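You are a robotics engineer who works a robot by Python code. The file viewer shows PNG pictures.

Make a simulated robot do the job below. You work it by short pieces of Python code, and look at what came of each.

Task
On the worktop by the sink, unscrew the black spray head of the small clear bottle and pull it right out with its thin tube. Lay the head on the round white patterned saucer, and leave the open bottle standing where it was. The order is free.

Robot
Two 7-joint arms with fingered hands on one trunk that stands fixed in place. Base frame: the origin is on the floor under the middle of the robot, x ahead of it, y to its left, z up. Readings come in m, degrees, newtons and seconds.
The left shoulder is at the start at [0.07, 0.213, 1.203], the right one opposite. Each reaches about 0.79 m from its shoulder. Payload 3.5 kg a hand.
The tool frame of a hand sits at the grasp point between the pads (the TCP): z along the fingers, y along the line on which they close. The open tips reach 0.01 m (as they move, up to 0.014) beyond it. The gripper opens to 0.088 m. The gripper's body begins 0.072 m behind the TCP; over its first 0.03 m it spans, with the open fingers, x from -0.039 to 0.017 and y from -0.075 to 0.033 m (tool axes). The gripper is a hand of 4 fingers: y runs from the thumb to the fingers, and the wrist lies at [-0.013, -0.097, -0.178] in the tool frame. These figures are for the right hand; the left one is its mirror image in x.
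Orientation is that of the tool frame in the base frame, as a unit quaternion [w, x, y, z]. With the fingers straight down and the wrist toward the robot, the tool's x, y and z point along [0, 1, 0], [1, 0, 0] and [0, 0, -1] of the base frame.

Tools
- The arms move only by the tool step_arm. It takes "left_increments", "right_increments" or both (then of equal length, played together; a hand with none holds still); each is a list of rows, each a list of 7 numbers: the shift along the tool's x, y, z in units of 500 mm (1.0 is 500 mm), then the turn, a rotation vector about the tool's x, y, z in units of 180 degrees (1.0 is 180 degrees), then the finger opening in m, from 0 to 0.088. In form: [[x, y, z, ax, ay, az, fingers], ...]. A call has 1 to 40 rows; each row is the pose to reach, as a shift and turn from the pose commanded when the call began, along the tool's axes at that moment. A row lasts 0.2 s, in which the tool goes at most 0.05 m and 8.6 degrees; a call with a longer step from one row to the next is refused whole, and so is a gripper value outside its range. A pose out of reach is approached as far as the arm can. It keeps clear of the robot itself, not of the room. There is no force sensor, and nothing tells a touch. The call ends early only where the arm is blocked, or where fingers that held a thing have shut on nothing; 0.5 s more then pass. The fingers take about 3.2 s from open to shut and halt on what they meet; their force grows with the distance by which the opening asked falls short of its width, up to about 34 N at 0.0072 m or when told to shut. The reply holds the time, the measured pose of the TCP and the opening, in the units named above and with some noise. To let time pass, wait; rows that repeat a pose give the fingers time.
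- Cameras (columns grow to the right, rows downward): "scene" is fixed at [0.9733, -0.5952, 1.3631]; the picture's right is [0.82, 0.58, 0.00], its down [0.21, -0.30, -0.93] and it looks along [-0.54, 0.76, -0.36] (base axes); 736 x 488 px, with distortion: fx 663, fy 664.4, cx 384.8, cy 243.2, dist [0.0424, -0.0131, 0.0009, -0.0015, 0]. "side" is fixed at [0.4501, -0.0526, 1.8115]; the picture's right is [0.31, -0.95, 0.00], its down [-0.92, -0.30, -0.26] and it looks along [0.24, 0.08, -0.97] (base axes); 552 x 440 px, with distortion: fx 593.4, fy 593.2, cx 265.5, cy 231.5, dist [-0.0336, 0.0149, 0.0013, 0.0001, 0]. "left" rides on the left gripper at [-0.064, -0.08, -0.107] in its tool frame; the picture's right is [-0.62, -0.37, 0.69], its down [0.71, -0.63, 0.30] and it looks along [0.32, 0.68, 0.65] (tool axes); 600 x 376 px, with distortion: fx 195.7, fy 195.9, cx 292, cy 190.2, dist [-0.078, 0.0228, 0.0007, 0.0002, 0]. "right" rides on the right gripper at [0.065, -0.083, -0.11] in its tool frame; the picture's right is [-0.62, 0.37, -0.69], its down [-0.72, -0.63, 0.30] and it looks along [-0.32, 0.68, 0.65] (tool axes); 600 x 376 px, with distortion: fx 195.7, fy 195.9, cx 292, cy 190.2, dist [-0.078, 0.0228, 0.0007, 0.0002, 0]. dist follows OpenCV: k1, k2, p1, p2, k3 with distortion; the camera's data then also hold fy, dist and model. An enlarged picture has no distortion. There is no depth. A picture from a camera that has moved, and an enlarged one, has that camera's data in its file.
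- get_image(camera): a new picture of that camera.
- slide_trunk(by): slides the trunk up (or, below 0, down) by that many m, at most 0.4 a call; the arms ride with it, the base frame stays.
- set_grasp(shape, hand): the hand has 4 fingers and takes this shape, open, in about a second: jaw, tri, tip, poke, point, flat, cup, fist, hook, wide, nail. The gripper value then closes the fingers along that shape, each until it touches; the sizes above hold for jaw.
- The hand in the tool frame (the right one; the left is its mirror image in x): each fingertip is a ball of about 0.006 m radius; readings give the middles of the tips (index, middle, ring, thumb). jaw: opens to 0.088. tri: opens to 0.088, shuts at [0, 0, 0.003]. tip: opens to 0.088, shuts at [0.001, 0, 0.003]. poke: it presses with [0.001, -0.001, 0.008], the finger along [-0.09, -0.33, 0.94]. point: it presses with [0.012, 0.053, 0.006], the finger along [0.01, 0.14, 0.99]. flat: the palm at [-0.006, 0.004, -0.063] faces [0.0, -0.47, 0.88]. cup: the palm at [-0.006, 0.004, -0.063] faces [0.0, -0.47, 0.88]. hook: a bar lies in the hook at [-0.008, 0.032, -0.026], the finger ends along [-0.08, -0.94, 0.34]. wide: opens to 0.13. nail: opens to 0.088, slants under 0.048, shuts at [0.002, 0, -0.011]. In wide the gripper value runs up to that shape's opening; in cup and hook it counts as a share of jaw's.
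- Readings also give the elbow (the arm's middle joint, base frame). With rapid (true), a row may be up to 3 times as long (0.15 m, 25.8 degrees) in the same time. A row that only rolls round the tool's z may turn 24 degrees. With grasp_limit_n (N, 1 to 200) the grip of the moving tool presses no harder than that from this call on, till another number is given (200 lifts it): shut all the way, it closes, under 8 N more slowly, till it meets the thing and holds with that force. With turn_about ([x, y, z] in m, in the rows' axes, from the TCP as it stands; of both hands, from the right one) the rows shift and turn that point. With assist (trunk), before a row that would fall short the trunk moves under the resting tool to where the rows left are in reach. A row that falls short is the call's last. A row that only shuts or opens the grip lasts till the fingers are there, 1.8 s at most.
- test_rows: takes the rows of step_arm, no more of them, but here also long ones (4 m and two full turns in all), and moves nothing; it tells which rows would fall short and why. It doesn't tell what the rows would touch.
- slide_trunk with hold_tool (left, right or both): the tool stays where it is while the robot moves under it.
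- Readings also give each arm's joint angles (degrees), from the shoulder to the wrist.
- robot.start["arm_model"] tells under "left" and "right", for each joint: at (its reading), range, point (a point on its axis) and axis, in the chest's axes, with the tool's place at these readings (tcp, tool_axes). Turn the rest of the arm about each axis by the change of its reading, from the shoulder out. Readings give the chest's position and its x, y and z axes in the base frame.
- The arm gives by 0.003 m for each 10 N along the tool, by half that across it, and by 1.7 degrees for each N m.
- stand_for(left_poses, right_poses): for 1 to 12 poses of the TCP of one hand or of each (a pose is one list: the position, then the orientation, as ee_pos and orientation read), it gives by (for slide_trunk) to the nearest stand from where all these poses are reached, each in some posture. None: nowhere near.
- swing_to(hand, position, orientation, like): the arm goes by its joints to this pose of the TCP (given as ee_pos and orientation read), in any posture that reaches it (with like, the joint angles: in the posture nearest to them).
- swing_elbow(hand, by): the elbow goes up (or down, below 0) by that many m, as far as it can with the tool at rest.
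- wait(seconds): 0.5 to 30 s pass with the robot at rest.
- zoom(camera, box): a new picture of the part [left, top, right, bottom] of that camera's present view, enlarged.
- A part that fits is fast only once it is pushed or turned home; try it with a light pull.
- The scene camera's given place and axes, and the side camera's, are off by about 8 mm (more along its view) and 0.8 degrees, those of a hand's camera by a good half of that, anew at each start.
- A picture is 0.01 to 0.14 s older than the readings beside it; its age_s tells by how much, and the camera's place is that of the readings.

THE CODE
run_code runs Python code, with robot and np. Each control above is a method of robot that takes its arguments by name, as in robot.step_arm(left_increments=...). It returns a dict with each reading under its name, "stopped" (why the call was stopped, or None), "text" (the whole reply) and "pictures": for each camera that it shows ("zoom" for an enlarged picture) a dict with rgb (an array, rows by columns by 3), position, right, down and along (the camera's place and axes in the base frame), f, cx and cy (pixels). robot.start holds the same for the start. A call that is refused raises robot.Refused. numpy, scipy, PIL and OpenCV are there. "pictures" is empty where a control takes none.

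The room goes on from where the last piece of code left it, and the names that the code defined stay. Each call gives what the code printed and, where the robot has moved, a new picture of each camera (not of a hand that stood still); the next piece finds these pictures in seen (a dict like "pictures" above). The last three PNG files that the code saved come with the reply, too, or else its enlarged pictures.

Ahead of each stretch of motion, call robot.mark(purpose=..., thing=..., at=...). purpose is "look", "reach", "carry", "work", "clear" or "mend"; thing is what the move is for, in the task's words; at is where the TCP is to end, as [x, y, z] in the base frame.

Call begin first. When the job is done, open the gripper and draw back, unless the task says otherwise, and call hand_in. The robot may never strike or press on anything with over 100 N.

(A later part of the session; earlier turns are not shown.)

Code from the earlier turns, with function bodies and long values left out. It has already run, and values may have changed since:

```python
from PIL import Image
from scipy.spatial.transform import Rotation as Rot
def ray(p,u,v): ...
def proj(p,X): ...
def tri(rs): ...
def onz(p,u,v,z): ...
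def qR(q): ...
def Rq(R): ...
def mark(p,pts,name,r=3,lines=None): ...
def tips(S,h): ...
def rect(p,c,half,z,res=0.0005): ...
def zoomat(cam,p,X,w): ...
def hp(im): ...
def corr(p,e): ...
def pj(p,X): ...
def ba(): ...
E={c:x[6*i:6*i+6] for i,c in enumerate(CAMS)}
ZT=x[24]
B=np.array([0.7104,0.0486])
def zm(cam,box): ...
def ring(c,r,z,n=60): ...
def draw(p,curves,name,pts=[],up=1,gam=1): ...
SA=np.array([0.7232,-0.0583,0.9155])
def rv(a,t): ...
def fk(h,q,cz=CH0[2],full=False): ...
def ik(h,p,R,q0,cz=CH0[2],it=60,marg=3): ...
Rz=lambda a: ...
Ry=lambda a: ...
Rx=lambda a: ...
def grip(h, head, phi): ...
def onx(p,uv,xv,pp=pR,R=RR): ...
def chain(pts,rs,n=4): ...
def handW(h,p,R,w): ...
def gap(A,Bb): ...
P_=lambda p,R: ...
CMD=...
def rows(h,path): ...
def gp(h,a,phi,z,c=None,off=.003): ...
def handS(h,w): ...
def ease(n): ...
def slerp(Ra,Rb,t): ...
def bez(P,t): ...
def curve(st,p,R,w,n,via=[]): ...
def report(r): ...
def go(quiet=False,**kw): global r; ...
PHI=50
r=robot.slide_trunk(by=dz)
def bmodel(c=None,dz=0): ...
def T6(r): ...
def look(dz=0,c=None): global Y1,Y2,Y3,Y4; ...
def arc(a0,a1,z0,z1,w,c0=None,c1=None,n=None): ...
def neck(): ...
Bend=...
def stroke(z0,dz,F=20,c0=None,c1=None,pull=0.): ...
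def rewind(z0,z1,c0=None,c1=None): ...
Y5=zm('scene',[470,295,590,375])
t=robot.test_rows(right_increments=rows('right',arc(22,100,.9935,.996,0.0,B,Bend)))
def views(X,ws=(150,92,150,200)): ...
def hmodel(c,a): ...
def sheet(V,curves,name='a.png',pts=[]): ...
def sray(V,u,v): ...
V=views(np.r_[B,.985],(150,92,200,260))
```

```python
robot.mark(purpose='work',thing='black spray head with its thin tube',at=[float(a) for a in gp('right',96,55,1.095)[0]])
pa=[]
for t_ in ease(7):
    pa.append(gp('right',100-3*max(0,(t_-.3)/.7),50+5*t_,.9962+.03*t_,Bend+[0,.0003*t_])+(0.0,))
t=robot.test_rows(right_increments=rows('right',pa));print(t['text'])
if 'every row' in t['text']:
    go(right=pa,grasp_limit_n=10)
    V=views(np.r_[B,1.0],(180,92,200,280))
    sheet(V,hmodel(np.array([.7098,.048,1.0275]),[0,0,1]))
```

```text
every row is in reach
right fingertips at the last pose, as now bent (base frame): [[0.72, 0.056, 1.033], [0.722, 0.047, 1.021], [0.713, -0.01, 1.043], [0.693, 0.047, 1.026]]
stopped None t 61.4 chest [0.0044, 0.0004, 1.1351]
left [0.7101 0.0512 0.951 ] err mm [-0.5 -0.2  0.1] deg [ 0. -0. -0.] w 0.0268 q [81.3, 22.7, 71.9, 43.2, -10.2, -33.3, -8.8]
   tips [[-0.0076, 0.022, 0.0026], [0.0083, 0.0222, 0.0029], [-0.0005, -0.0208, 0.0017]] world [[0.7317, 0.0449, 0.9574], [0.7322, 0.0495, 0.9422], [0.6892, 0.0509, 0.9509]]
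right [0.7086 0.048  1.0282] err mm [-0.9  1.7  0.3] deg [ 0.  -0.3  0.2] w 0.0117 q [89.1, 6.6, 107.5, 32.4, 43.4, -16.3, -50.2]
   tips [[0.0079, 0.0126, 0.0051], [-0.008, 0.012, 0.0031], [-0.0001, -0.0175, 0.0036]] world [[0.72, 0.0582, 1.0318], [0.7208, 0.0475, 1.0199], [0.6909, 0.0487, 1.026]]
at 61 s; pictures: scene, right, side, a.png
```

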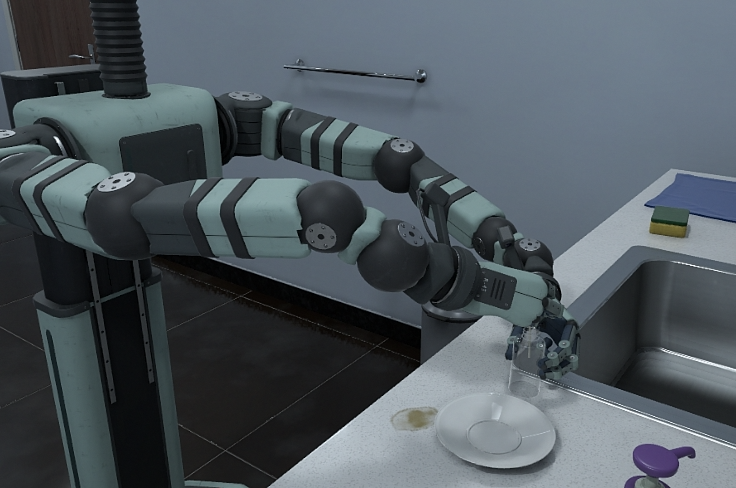

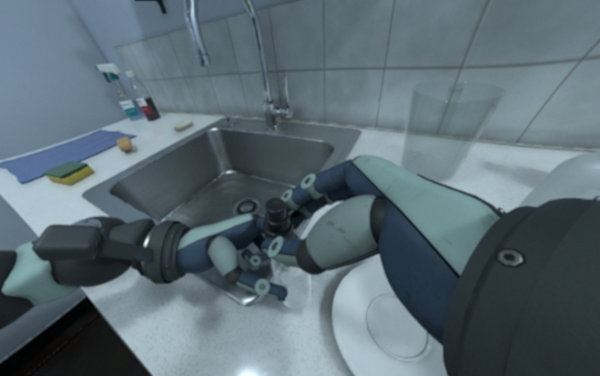

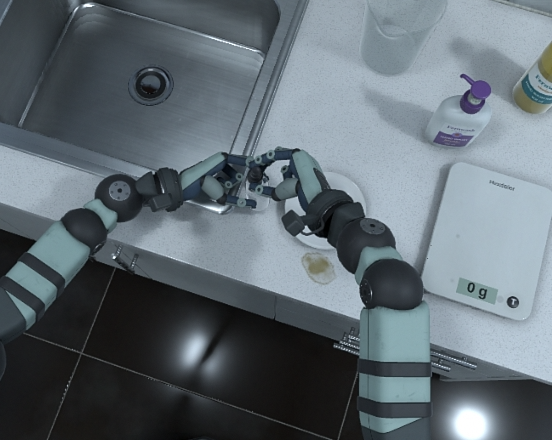

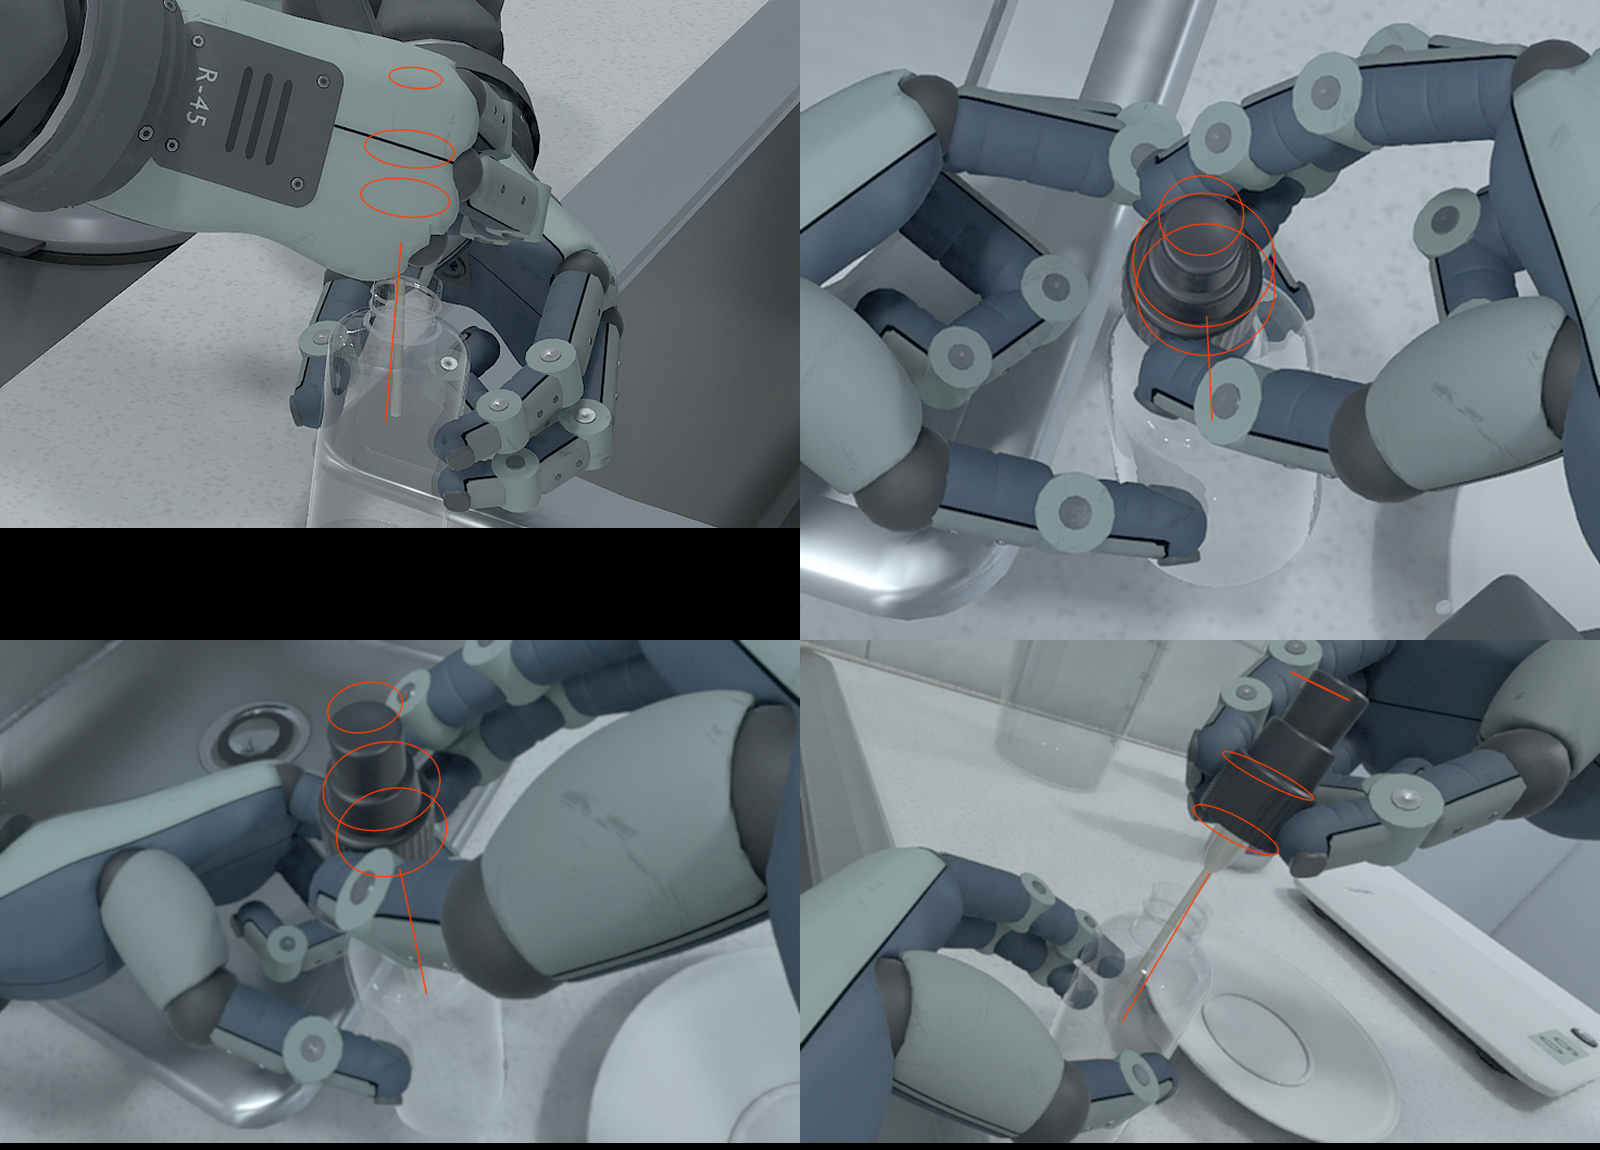

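```python
tp,e1=tri([sray(V,1203,233),sray(V,366,728),sray(V,1343,685)])
tt,e2=tri([sray(V,396,414),sray(V,1113,1020),sray(V,418,991)])
cb,e3=tri([sray(V,1233,829),sray(V,1193,299)])
print(tp,e1,tt,e2,cb,e3)
ax=(tp-cb)/np.linalg.norm(tp-cb);print(ax,np.linalg.norm(tp-cb),(tp-tt)/np.linalg.norm(tp-tt),np.linalg.norm(tp-tt))
p0=CMD['right'][0]+[0,.001,0];R0_=CMD['right'][1]
cT=R0_.T@(cb+.007*ax-p0);topT=R0_.T@(tp-p0);tipT=R0_.T@(tt-p0);aT=R0_.T@ax
print(cT,topT,tipT,aT,np.degrees(np.arctan2(aT[0],-aT[2])))
def sz(p):
    d=np.linalg.norm(np.asarray(p)[...,:2]-SA[:2],axis=-1);return np.interp(d,[0,.026,.029,.058,.0636,.0645],[.9145,.9145,.9165,.9265,.928,ZT])
H=155;Rp=grip('right',H,-35);u=Rz(H)@[1,0,0]
cW=np.r_[SA[:2]+.016*u[:2],.9145+.0113+.002];pp=cW-Rp@cT
for n,X in(('top',topT),('tip',tipT),('c',cT)): W=pp+Rp@X;print(n,W,W[2]-sz(W),np.linalg.norm(W[:2]-SA[:2]))
bot=np.array([np.r_[B,z,.0185] for z in np.arange(.92,.985,.01)])
pup=CMD['right'][0]+[0,0,.056]
path=[(CMD['right'][0]+[0,0,d],R0_,0.) for d in(.008,.022,.039,.056)]
N=17
for t_ in ease(N):
    path.append((bez([pup,pup+[0,-.01,.04],pp+[-.07,-.02,.13],pp+[0,0,.07],pp+[0,0,.025]],t_),grip('right',97+(H-97)*t_,55-90*t_),0.))
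L=handW('left',CMD['left'][0],CMD['left'][1],.06);q=r['right_joint angles'];prev=CMD['right']
for p,R,w in path:
    A=handW('right',p,R,.02);q,e=ik('right',p,R,q,1.135)
    print(p,(p+R@tipT).round(3),gap(A,L)[0],gap(A,bot)[0],round(np.degrees(Rot.from_matrix(prev[1].T@R).magnitude()),1),q.round(0),round(e,4));prev=(p,R)
A=handW('right',pp,Rp,.034);print('low',np.sort(A[:,2]-A[:,3]-sz(A[:,:3]))[:5],np.argsort(A[:,2]-A[:,3]-sz(A[:,:3]))[:5],A[60])
print(robot.test_rows(right_increments=rows('right',path+[(pp,Rp,0.)]))['text'])
```

```text
[0.7061 0.0458 1.0555] [0.0009671042241375983, 0.0016882557894051253, 0.0009710812988031726] [0.7103 0.0512 0.9537] [0.0013961898467416524, 0.00016090381407454508, 0.0013612362604697146] [0.7082 0.0496 1.0204] [0.0006494028765652671, 0.0006494028765650983]
[-0.059  -0.1078  0.9924] 0.03530670397050189 [-0.0409 -0.0524  0.9978] 0.10197133464999299
[ 0.0006 -0.0015  0.0018] [ 0.022  -0.0035 -0.0166] [-0.0586  0.0012  0.0457] [ 0.7557 -0.0717 -0.6509] 49.260276151323545
top [ 0.6824 -0.0415  0.9306] 0.008903318006525884 0.04413896257968416
tip [ 0.7766 -0.0802  0.9258] -0.0005723913083620635 0.05771972487792323
c [ 0.7087 -0.0515  0.9278] 0.013299999999999979 0.016000000000000045
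[0.7095 0.0463 1.0359] [0.71  0.05  0.962] 0.0598 0.0261 0.0 [ 91.   4. 105.  26.  43. -20. -50.] 0.0001
[0.7095 0.0463 1.0499] [0.71  0.05  0.976] 0.0714 0.0396 0.0 [ 93.   3. 104.  25.  44. -21. -49.] 0.0001
[0.7095 0.0463 1.0669] [0.71  0.05  0.993] 0.0853 0.0562 0.0 [ 95.   2. 103.  23.  45. -23. -48.] 0.0001
[0.7095 0.0463 1.0839] [0.71 0.05 1.01] 0.0996 0.073 0.0 [ 98.   1. 100.  20.  46. -26. -46.] 0.0001
[0.7093 0.0451 1.0872] [0.71  0.046 1.013] 0.1029 0.0762 2.4 [100.  -2.  90.  16.  42. -34. -42.] 0.0002
[0.7082 0.0422 1.0912] [0.71  0.039 1.017] 0.107 0.0803 3.8 [102.  -3.  77.  15.  36. -42. -33.] 0.0002
[0.7057 0.0366 1.0944] [0.709 0.029 1.021] 0.1121 0.0837 5.1 [104.  -5.  64.  14.  28. -50. -25.] 0.0002
[0.7015 0.0279 1.0952] [0.707 0.014 1.022] 0.1188 0.0856 6.2 [105.  -5.  55.  14.  21. -56. -20.] 0.0002
[0.6962 0.0163 1.0926] [ 0.705 -0.005  1.022] 0.1236 0.0858 7.1 [106.  -5.  49.  14.  18. -59. -21.] 0.0002
[0.6906 0.0029 1.0863] [ 0.704 -0.024  1.019] 0.123 0.0847 7.8 [108.  -4.  46.  17.  19. -60. -27.] 0.0002
[ 0.6859 -0.0111  1.0762] [ 0.706 -0.044  1.013] 0.1205 0.0823 8.3 [111.  -2.  44.  25.  22. -57. -35.] 0.0001
[ 0.6832 -0.0241  1.0631] [ 0.71  -0.062  1.005] 0.1152 0.077 8.6 [113.  -0.  43.  32.  22. -53. -42.] 0.0
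[ 0.6831 -0.035   1.0478] [ 0.717 -0.076  0.996] 0.107 0.0717 8.7 [115.   1.  40.  38.  21. -48. -48.] 0.0001
[ 0.6856 -0.0429  1.0316] [ 0.727 -0.085  0.987] 0.0993 0.0652 8.6 [117.   1.  38.  44.  19. -42. -53.] 0.0001
[ 0.6902 -0.0478  1.0153] [ 0.738 -0.09   0.978] 0.0894 0.0567 8.3 [117.   1.  36.  48.  17. -37. -58.] 0.0
[ 0.6957 -0.0502  1.    ] [ 0.75  -0.091  0.97 ] 0.0786 0.0464 7.8 [117.   1.  34.  52.  15. -31. -63.] 0.0
[ 0.701  -0.0508  0.9863] [ 0.76  -0.09   0.964] 0.0679 0.0351 7.1 [117.   1.  32.  56.  12. -25. -67.] 0.0
[ 0.7051 -0.0506  0.9746] [ 0.768 -0.087  0.959] 0.0589 0.0267 6.2 [117.   1.  30.  59.  10. -19. -71.] 0.0
[ 0.7076 -0.0502  0.9654] [ 0.773 -0.084  0.955] 0.0526 0.0218 5.1 [117.   1.  29.  61.   8. -14. -74.] 0.0
[ 0.7086 -0.05    0.9587] [ 0.776 -0.082  0.952] 0.0496 0.0199 3.8 [117.   1.  28.  64.   6. -10. -77.] 0.0
[ 0.7088 -0.0499  0.9546] [ 0.777 -0.08   0.951] 0.048 0.0197 2.4 [117.   1.  27.  65.   5.  -8. -79.] 0.0
low [-0.0006  0.001   0.0027  0.0043  0.0043] [0 1 2 3 4] [ 0.5571 -0.0807  0.9889  0.02  ]
every row is in reach
right fingertips at the last pose, as now bent (base frame): [[0.711, -0.037, 0.921], [0.722, -0.041, 0.931], [0.694, -0.046, 0.987], [0.703, -0.065, 0.928]]
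at 61 s; pictures: scene, side
```

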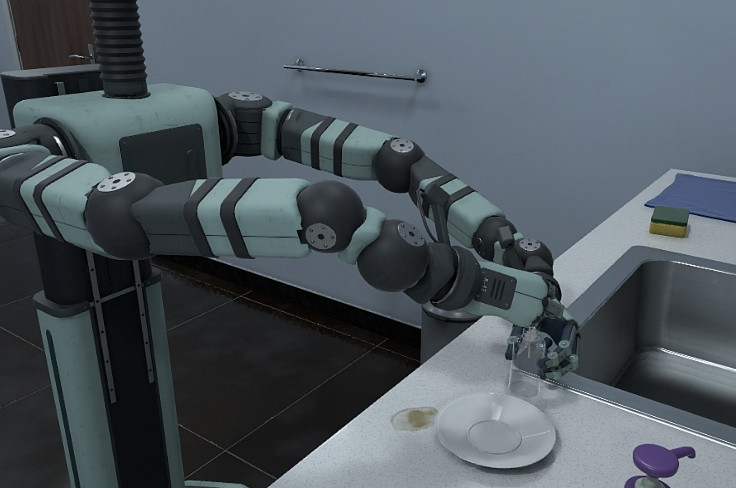

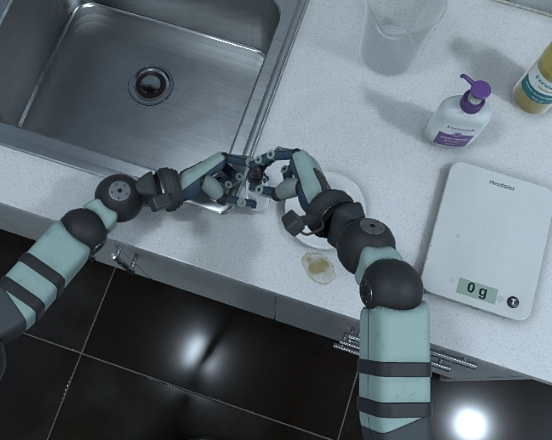

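```python
st=CMD['right'];pup=st[0]+[0,-.001,.058]
robot.mark(purpose='work',thing='black spray head with its thin tube',at=[float(a) for a in pup])
go(right=curve(st,pup,st[1],0.,5))
V=views(np.r_[B,1.03],(200,92,200,380));sheet(V,hmodel(pup+R0_@cT,R0_@aT),'b.png')
N=19;path=[]
for t_ in ease(N):
    path.append((bez([pup,pup+[-.015,-.02,.025],pp+[-.06,-.015,.12],pp+[0,0,.065],pp+[0,0,.018]],t_),grip('right',97+(H-97)*t_**1.3,55-90*t_),0.))
t=robot.test_rows(right_increments=rows('right',path));print(t['text'])
if not r['stopped'] and r['right_gripper_width']>.008 and 'every row' in t['text']:
    robot.mark(purpose='carry',thing='black spray head to the white saucer',at=[float(a) for a in pp])
    go(right=path)
    p_,R_=np.array(r['right_ee_pos']),qR(r['right_orientation'])
    V=views(SA+[0,0,.02],(170,110,200,160));sheet(V,hmodel(p_+R_@cT,R_@aT)+[ring(SA,.0636,.928),ring(SA,.029,.9165)],'a.png',[p_+R_@tipT])
```

```text
stopped None t 62.7 chest [0.0042, 0.0005, 1.1351]
left [0.71   0.0511 0.9506] err mm [-0.6 -0.3 -0.3] deg [-0.   0.2 -0. ] w 0.0265 q [81.3, 22.6, 71.9, 43.1, -10.1, -33.3, -8.7]
   tips [[-0.0078, 0.0223, 0.0023], [0.0087, 0.0216, 0.0025], [-0.0005, -0.0208, 0.0017]] world [[0.7319, 0.0449, 0.9572], [0.7315, 0.0499, 0.9415], [0.6891, 0.0508, 0.9506]]
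right [0.7096 0.0456 1.0866] err mm [0.1 0.3 0.7] deg [ 0.1 -0.1  0.2] w 0.0116 q [97.3, 3.6, 103.2, 25.7, 46.7, -22.0, -46.5]
   tips [[0.0081, 0.0123, 0.0039], [-0.008, 0.012, 0.0031], [-0.0001, -0.0175, 0.0036]] world [[0.7208, 0.0549, 1.091], [0.7218, 0.0451, 1.0783], [0.6919, 0.0463, 1.0844]]
every row is in reach
right fingertips at the last pose, as now bent (base frame): [[0.71, -0.036, 0.94], [0.722, -0.041, 0.949], [0.694, -0.046, 1.005], [0.703, -0.065, 0.945]]
stopped None t 67.6 chest [0.0048, 0.0001, 1.1317]
left [0.7102 0.0511 0.951 ] err mm [-0.4 -0.3  0.1] deg [ 0. -0. -0.] w 0.0265 q [81.5, 22.7, 71.9, 43.2, -10.1, -33.3, -8.7]
   tips [[-0.0073, 0.0223, 0.0037], [0.0087, 0.0216, 0.0025], [0.0001, -0.0204, 0.0017]] world [[0.732, 0.0438, 0.9568], [0.7318, 0.0499, 0.942], [0.6897, 0.0509, 0.9504]]
right [ 0.708  -0.0482  0.9487] err mm [-0.8  1.7  1.1] deg [-0.1 -0.2 -0.2] w 0.0116 q [109.3, 10.6, 51.4, 65.4, 23.0, -2.0, -98.7]
   tips [[0.0081, 0.0123, 0.0039], [-0.008, 0.012, 0.0031], [-0.0001, -0.0175, 0.0036]] world [[0.7093, -0.0352, 0.9408], [0.7206, -0.0409, 0.9508], [0.7025, -0.065, 0.9458]]
at 68 s; pictures: scene, right, side, b.png, a.png
```

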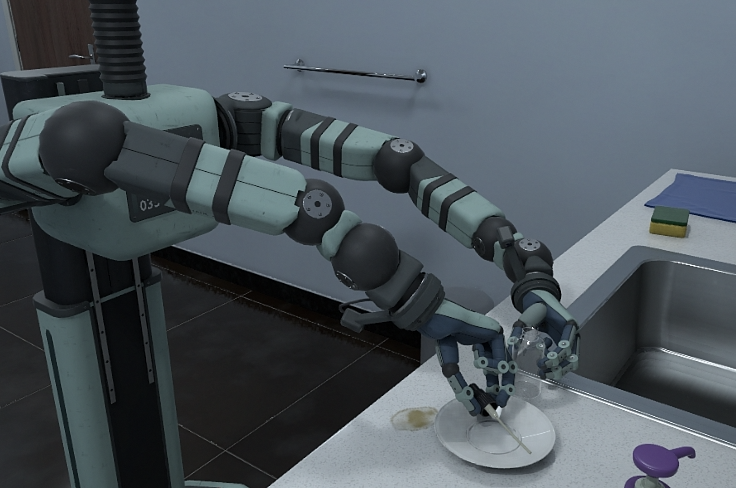

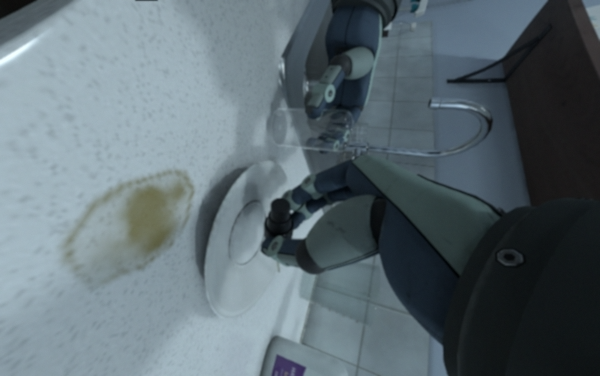

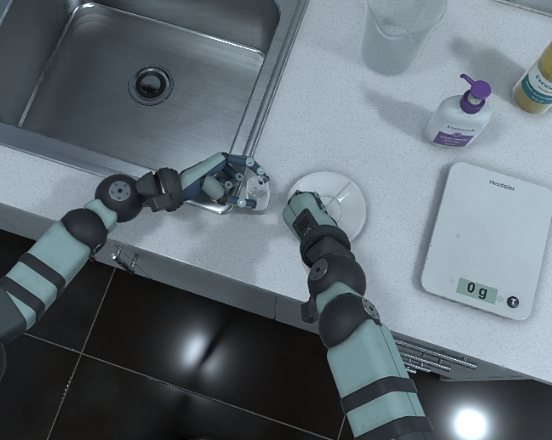

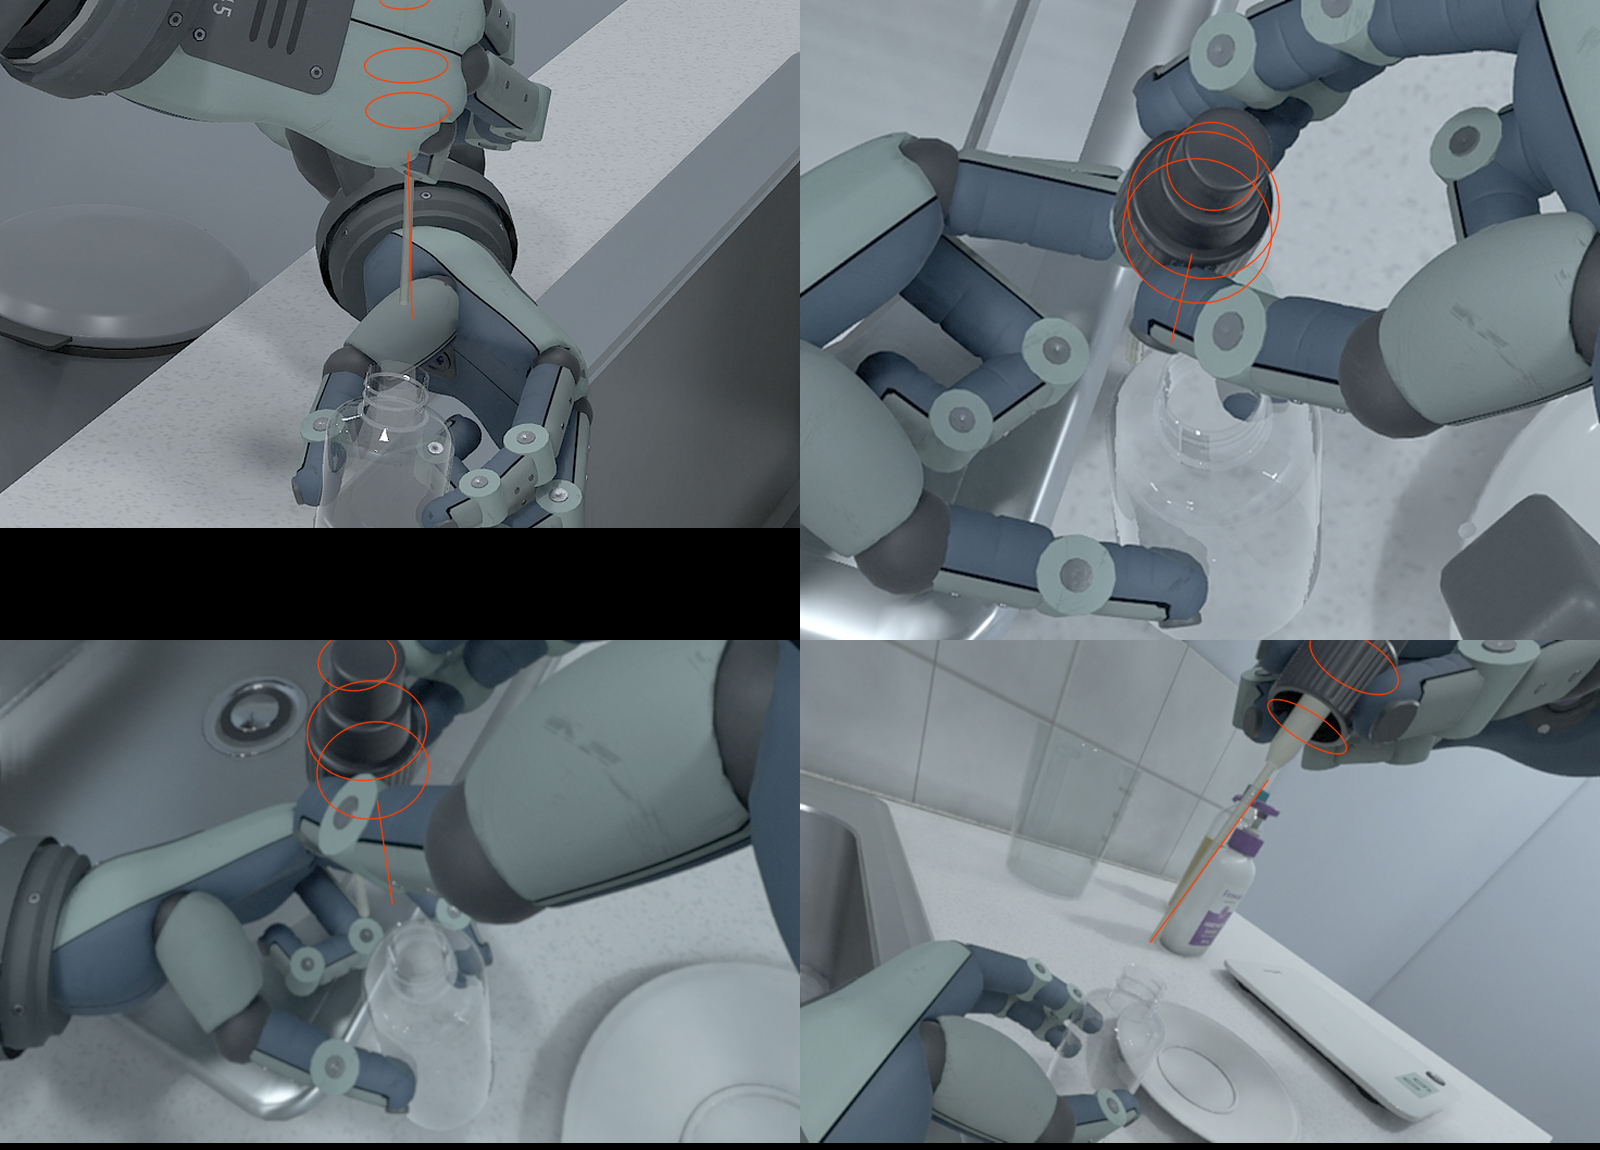

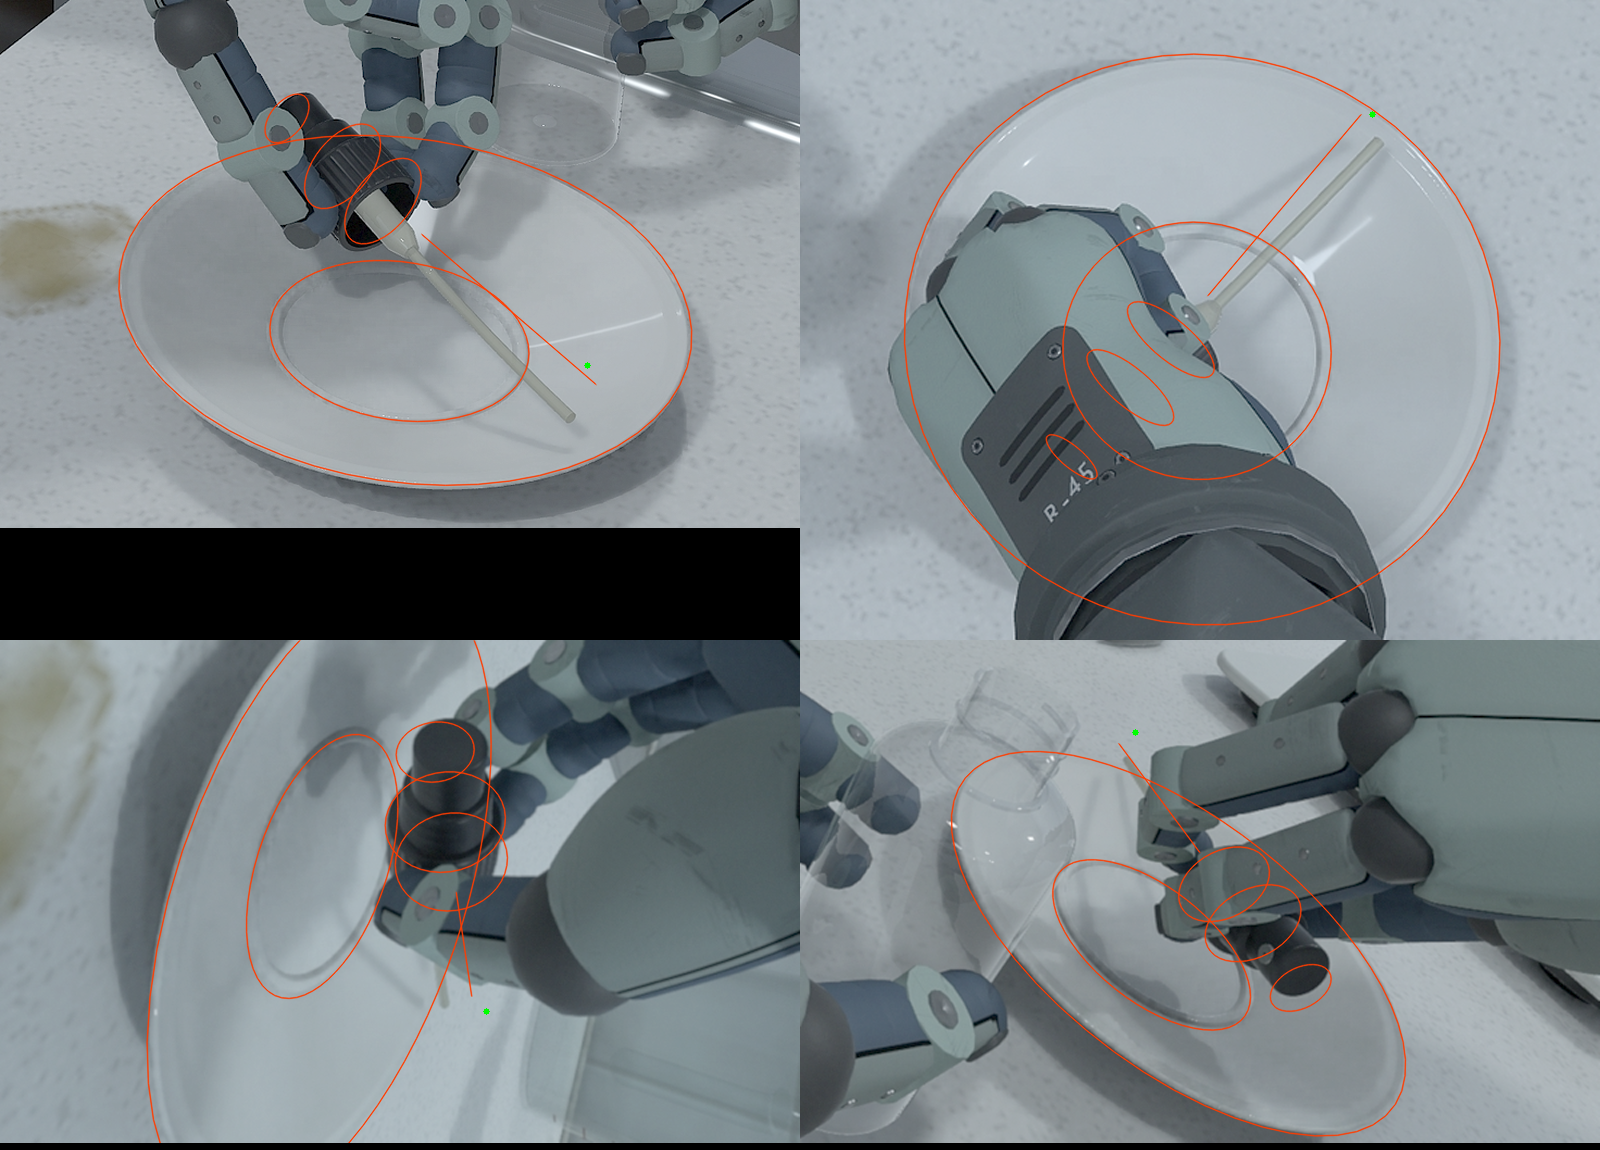

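```python
tp,e1=tri([sray(V,289,111),sray(V,449,745),sray(V,1304,972)])
tt,e2=tri([sray(V,571,417),sray(V,1379,141),sray(V,445,1005),sray(V,1126,759)])
cb,e3=tri([sray(V,377,207),sray(V,1172,345)])
nk,e4=tri([sray(V,413,255),sray(V,1219,306)])
print(tp,e1,tt,e2,cb,e3,nk,e4)
ax=(tp-nk)/np.linalg.norm(tp-nk);print(ax,np.linalg.norm(tp-nk),np.linalg.norm(tp-tt))
p0,R0_=CMD['right'][:2]
cT=R0_.T@(tp-.027*ax-p0);topT=R0_.T@(tp-p0);tipT=R0_.T@(tt-p0);aT=R0_.T@ax
print(cT,topT,tipT,aT,np.degrees(np.arctan2(aT[0],-aT[2])))
off=np.array(r['right_ee_pos'])-p0
for ph in(-42,-44,-46):
    Rp=grip('right',H,ph)
    cW=np.r_[SA[:2]+.0165*u[:2]-.005*Rp[:2,1],.9145+.0113+.002];pp=cW-Rp@cT;print(ph,pp)
    for n,X in(('top',topT),('tip',tipT),('c',cT),('idx',[.008,.0123,.004]),('idx open',[.007,.022,.004]),('thumb open',[0,-.023,.003]),('cam',[.068,-.092,-.12])): W=pp+Rp@np.array(X);print('  ',n,W,round(W[2]-sz(W),4),np.linalg.norm(W[:2]-SA[:2]).round(4))
```

```text
[ 0.6835 -0.0394  0.952 ] [0.0007437992051596487, 0.00098868314790313, 0.0011927128946496786] [ 0.7748 -0.0816  0.9343] [0.0007415452897034506, 0.0005316718720452453, 0.0011089313496698658, 0.0009053823474865464] [ 0.7136 -0.0531  0.9448] [0.00013596491130571627, 0.00013596491130585814] [ 0.7262 -0.06    0.9411] [1.558179165923702e-05, 1.5581791659478107e-05]
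[-0.8777  0.424   0.2235] 0.0486413040599887 0.10210077646894047
[ 0.0019 -0.0015  0.0007] [ 0.02   -0.0011 -0.0193] [-0.0523 -0.0009  0.0528] [ 0.6702  0.0134 -0.7421] 42.0862549220037
-42 [ 0.7076 -0.0549  0.9296]
   top [ 0.6819 -0.0442  0.9306] 0.009 0.0436
   tip [ 0.7745 -0.0871  0.9253] -0.0014 0.0588
   c [ 0.7061 -0.0559  0.9278] 0.0133 0.0172
   idx [ 0.7098 -0.0424  0.9213] 0.0068 0.0208
   idx open [ 0.7146 -0.0339  0.922 ] 0.0075 0.0259
   thumb open [ 0.6997 -0.0766  0.9274] 0.0106 0.0298
   cam [ 0.5501 -0.083   0.9733] 0.0631 0.1748
-44 [ 0.7075 -0.0549  0.9296]
   top [ 0.6819 -0.0441  0.9296] 0.0081 0.0437
   tip [ 0.7745 -0.0871  0.928 ] 0.0013 0.0588
   c [ 0.7061 -0.0559  0.9278] 0.0133 0.0172
   idx [ 0.71   -0.0424  0.9212] 0.0067 0.0206
   idx open [ 0.7148 -0.034   0.9219] 0.0074 0.0258
   thumb open [ 0.6997 -0.0766  0.9275] 0.0107 0.0298
   cam [ 0.5488 -0.0823  0.9687] 0.0586 0.1761
-46 [ 0.7075 -0.0548  0.9297]
   top [ 0.6818 -0.0441  0.9287] 0.0071 0.0437
   tip [ 0.7745 -0.087   0.9306] 0.0039 0.0588
   c [ 0.7061 -0.0559  0.9278] 0.0133 0.0172
   idx [ 0.7102 -0.0425  0.9211] 0.0066 0.0204
   idx open [ 0.715  -0.034   0.9219] 0.0074 0.0256
   thumb open [ 0.6997 -0.0766  0.9276] 0.0108 0.0298
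   cam [ 0.5475 -0.0818  0.9641] 0.054 0.1772
at 68 s; pictures: none, as the robot has not moved
```

```python
Rp=grip('right',H,-45)
cW=np.r_[SA[:2]+.017*u[:2]-.004*Rp[:2,1],.9145+.0113+.0016];pp=cW-Rp@cT
robot.mark(purpose='carry',thing='black spray head onto the white saucer',at=[float(a) for a in pp])
st=CMD['right']
path=[(st[0]+(pp-st[0])*a,slerp(st[1],Rp,b),0.) for a,b in((.12,.25),(.35,.6),(.62,.88),(.83,1),(.95,1),(1,1))]
go(right=path)
V=views(SA+[0,0,.012],(170,110,200,160));sheet(V,[ring(SA,.0636,.928)],'a.png',[pp+Rp@tipT,pp+Rp@topT])
```

```text
stopped None t 68.9 chest [0.0044, 0.0001, 1.1317]
left [0.7099 0.0512 0.9511] err mm [-0.7 -0.2  0.2] deg [ 0. -0. -0.] w 0.0265 q [81.4, 22.7, 71.8, 43.2, -10.1, -33.3, -8.7]
   tips [[-0.0073, 0.0223, 0.0037], [0.0087, 0.0216, 0.0025], [0.0001, -0.0204, 0.0017]] world [[0.7317, 0.0439, 0.9569], [0.7315, 0.05, 0.9421], [0.6894, 0.051, 0.9505]]
right [ 0.7079 -0.0514  0.9317] err mm [0.4 2.3 2.4] deg [-0.  -0.2 -0.1] w 0.0116 q [108.7, 11.2, 47.7, 73.1, 18.0, 12.7, -101.7]
   tips [[0.0081, 0.0123, 0.0039], [-0.008, 0.012, 0.0031], [-0.0001, -0.0175, 0.0036]] world [[0.7105, -0.039, 0.9232], [0.7201, -0.0439, 0.9352], [0.7028, -0.0684, 0.9292]]
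at 69 s; pictures: scene, right, side, a.png
```

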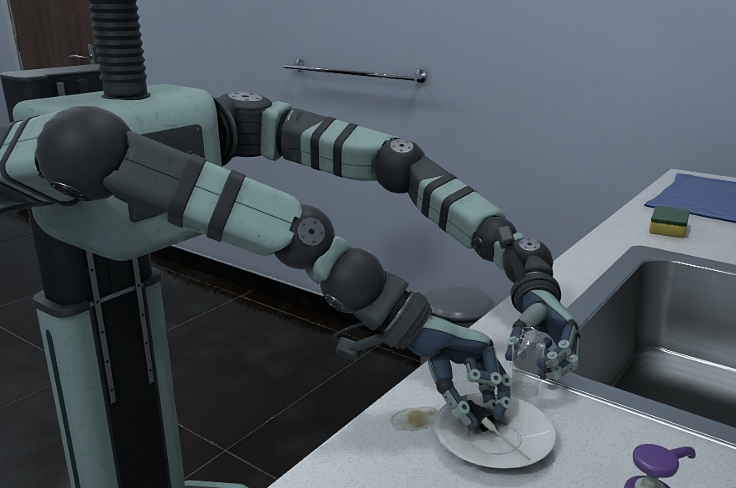

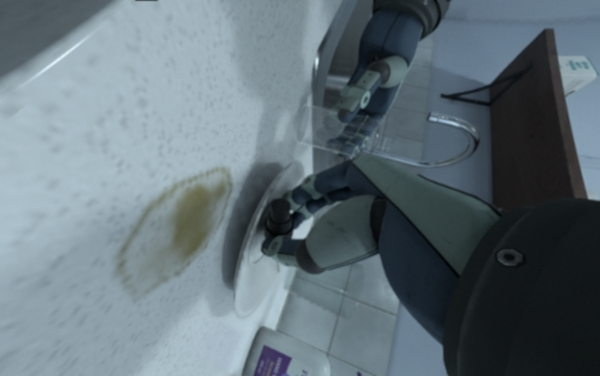

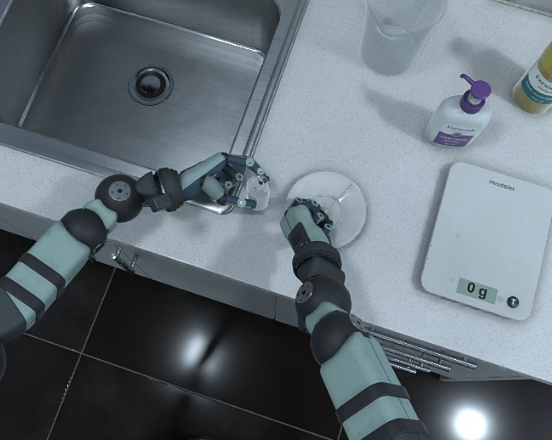

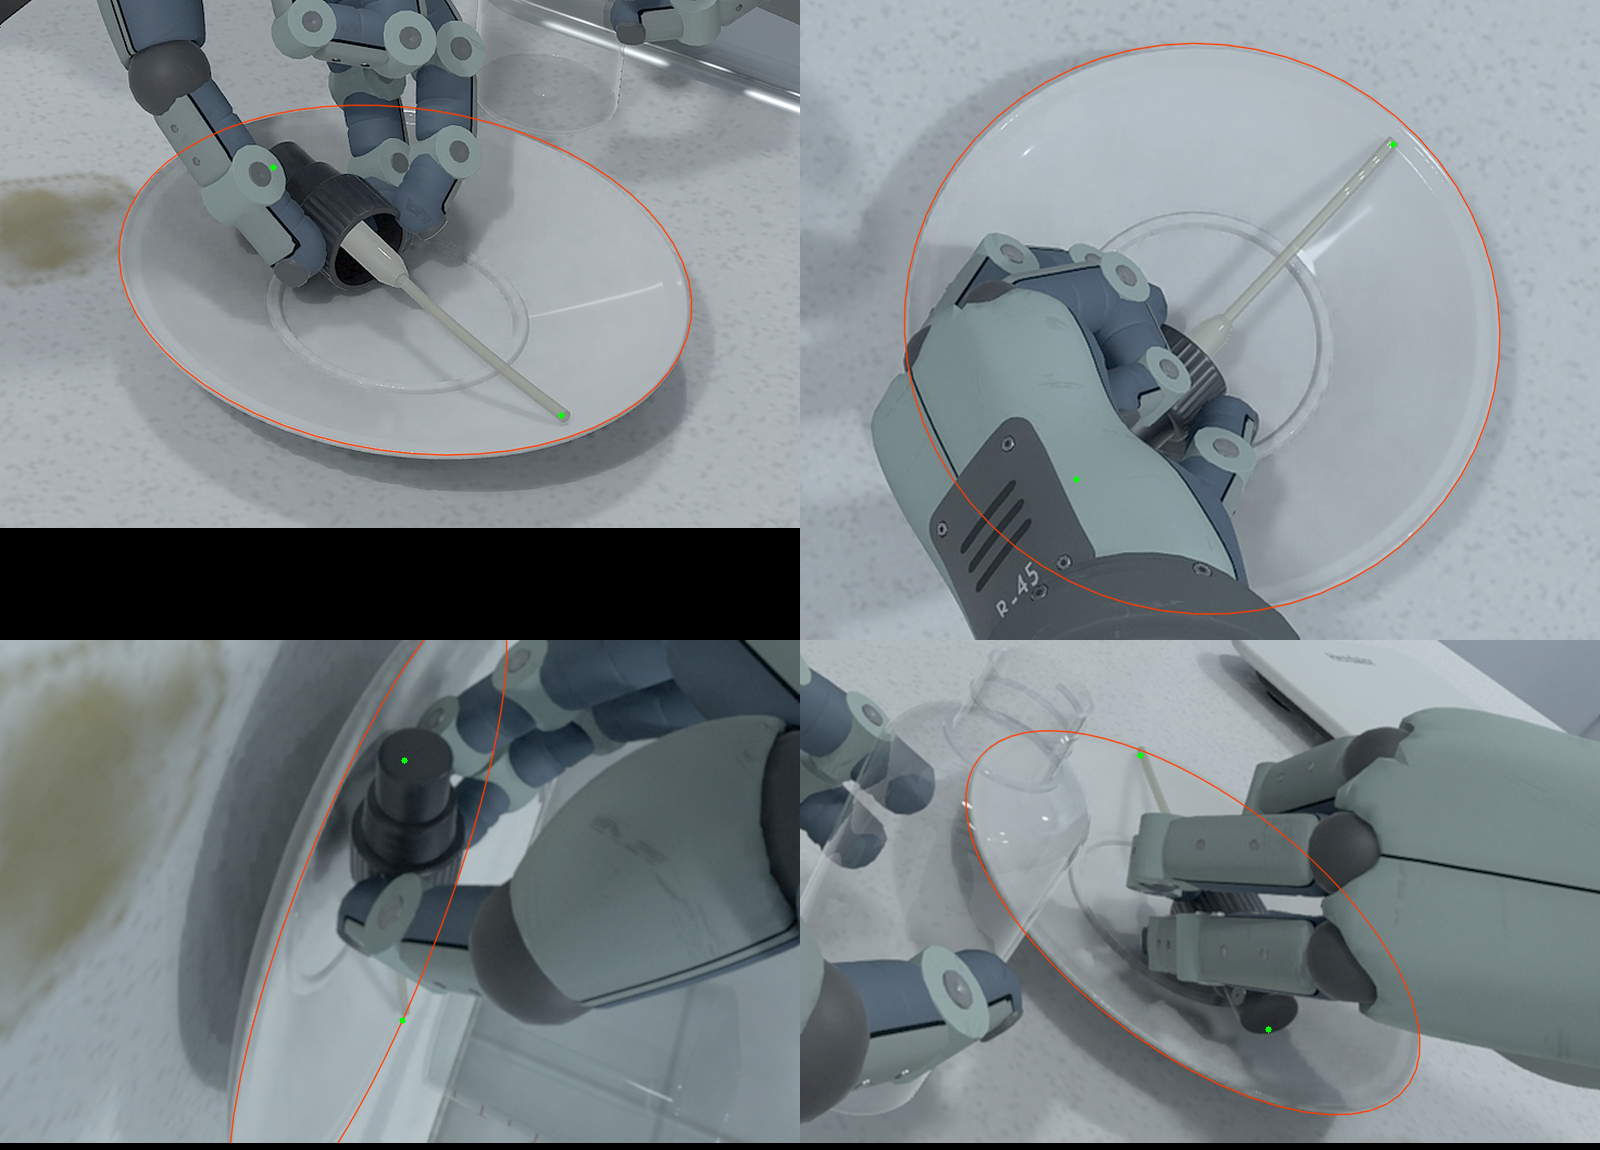

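```python
robot.mark(purpose='clear',thing='black spray head and small clear bottle',at=[float(a) for a in CMD['right'][0]+[-.07,-.02,.12]])
pr_=CMD['right'][0]+[0,0,-.0007]
go(right=[(pr_,CMD['right'][1],0.),(pr_,CMD['right'][1],.033)],left=[(CMD['left'][0],CMD['left'][1],0.),(CMD['left'][0],CMD['left'][1],.056)])
V=views(np.array([.715,-.015,.94]),(220,150,300,260));sheet(V,[ring(SA,.0636,.928),ring(B,.0185,ZT+.002)],'a.png')
```

```text
stopped None t 70.9 chest [0.0048, 0.0002, 1.1316]
left [0.7101 0.0513 0.9507] err mm [-0.5 -0.1 -0.2] deg [-0.   0.2 -0. ] w 0.0551 q [81.5, 22.7, 71.8, 43.2, -10.1, -33.3, -8.7]
   tips [[-0.0066, 0.0339, 0.0023], [0.0083, 0.0342, 0.0031], [0.0004, -0.035, 0.0017]] world [[0.7436, 0.0447, 0.9562], [0.7442, 0.0485, 0.9417], [0.6751, 0.0523, 0.9499]]
right [ 0.707  -0.0512  0.9301] err mm [-0.5  2.5  1.5] deg [-0.1  0.1 -0.1] w 0.0346 q [108.5, 11.2, 47.7, 73.1, 17.9, 12.7, -101.7]
   tips [[0.0074, 0.0261, 0.0028], [-0.0085, 0.0224, 0.004], [-0.0001, -0.0232, 0.0025]] world [[0.7151, -0.0262, 0.9228], [0.7245, -0.0346, 0.9332], [0.6988, -0.073, 0.9285]]
at 71 s; pictures: scene, right, left, side, a.png
```

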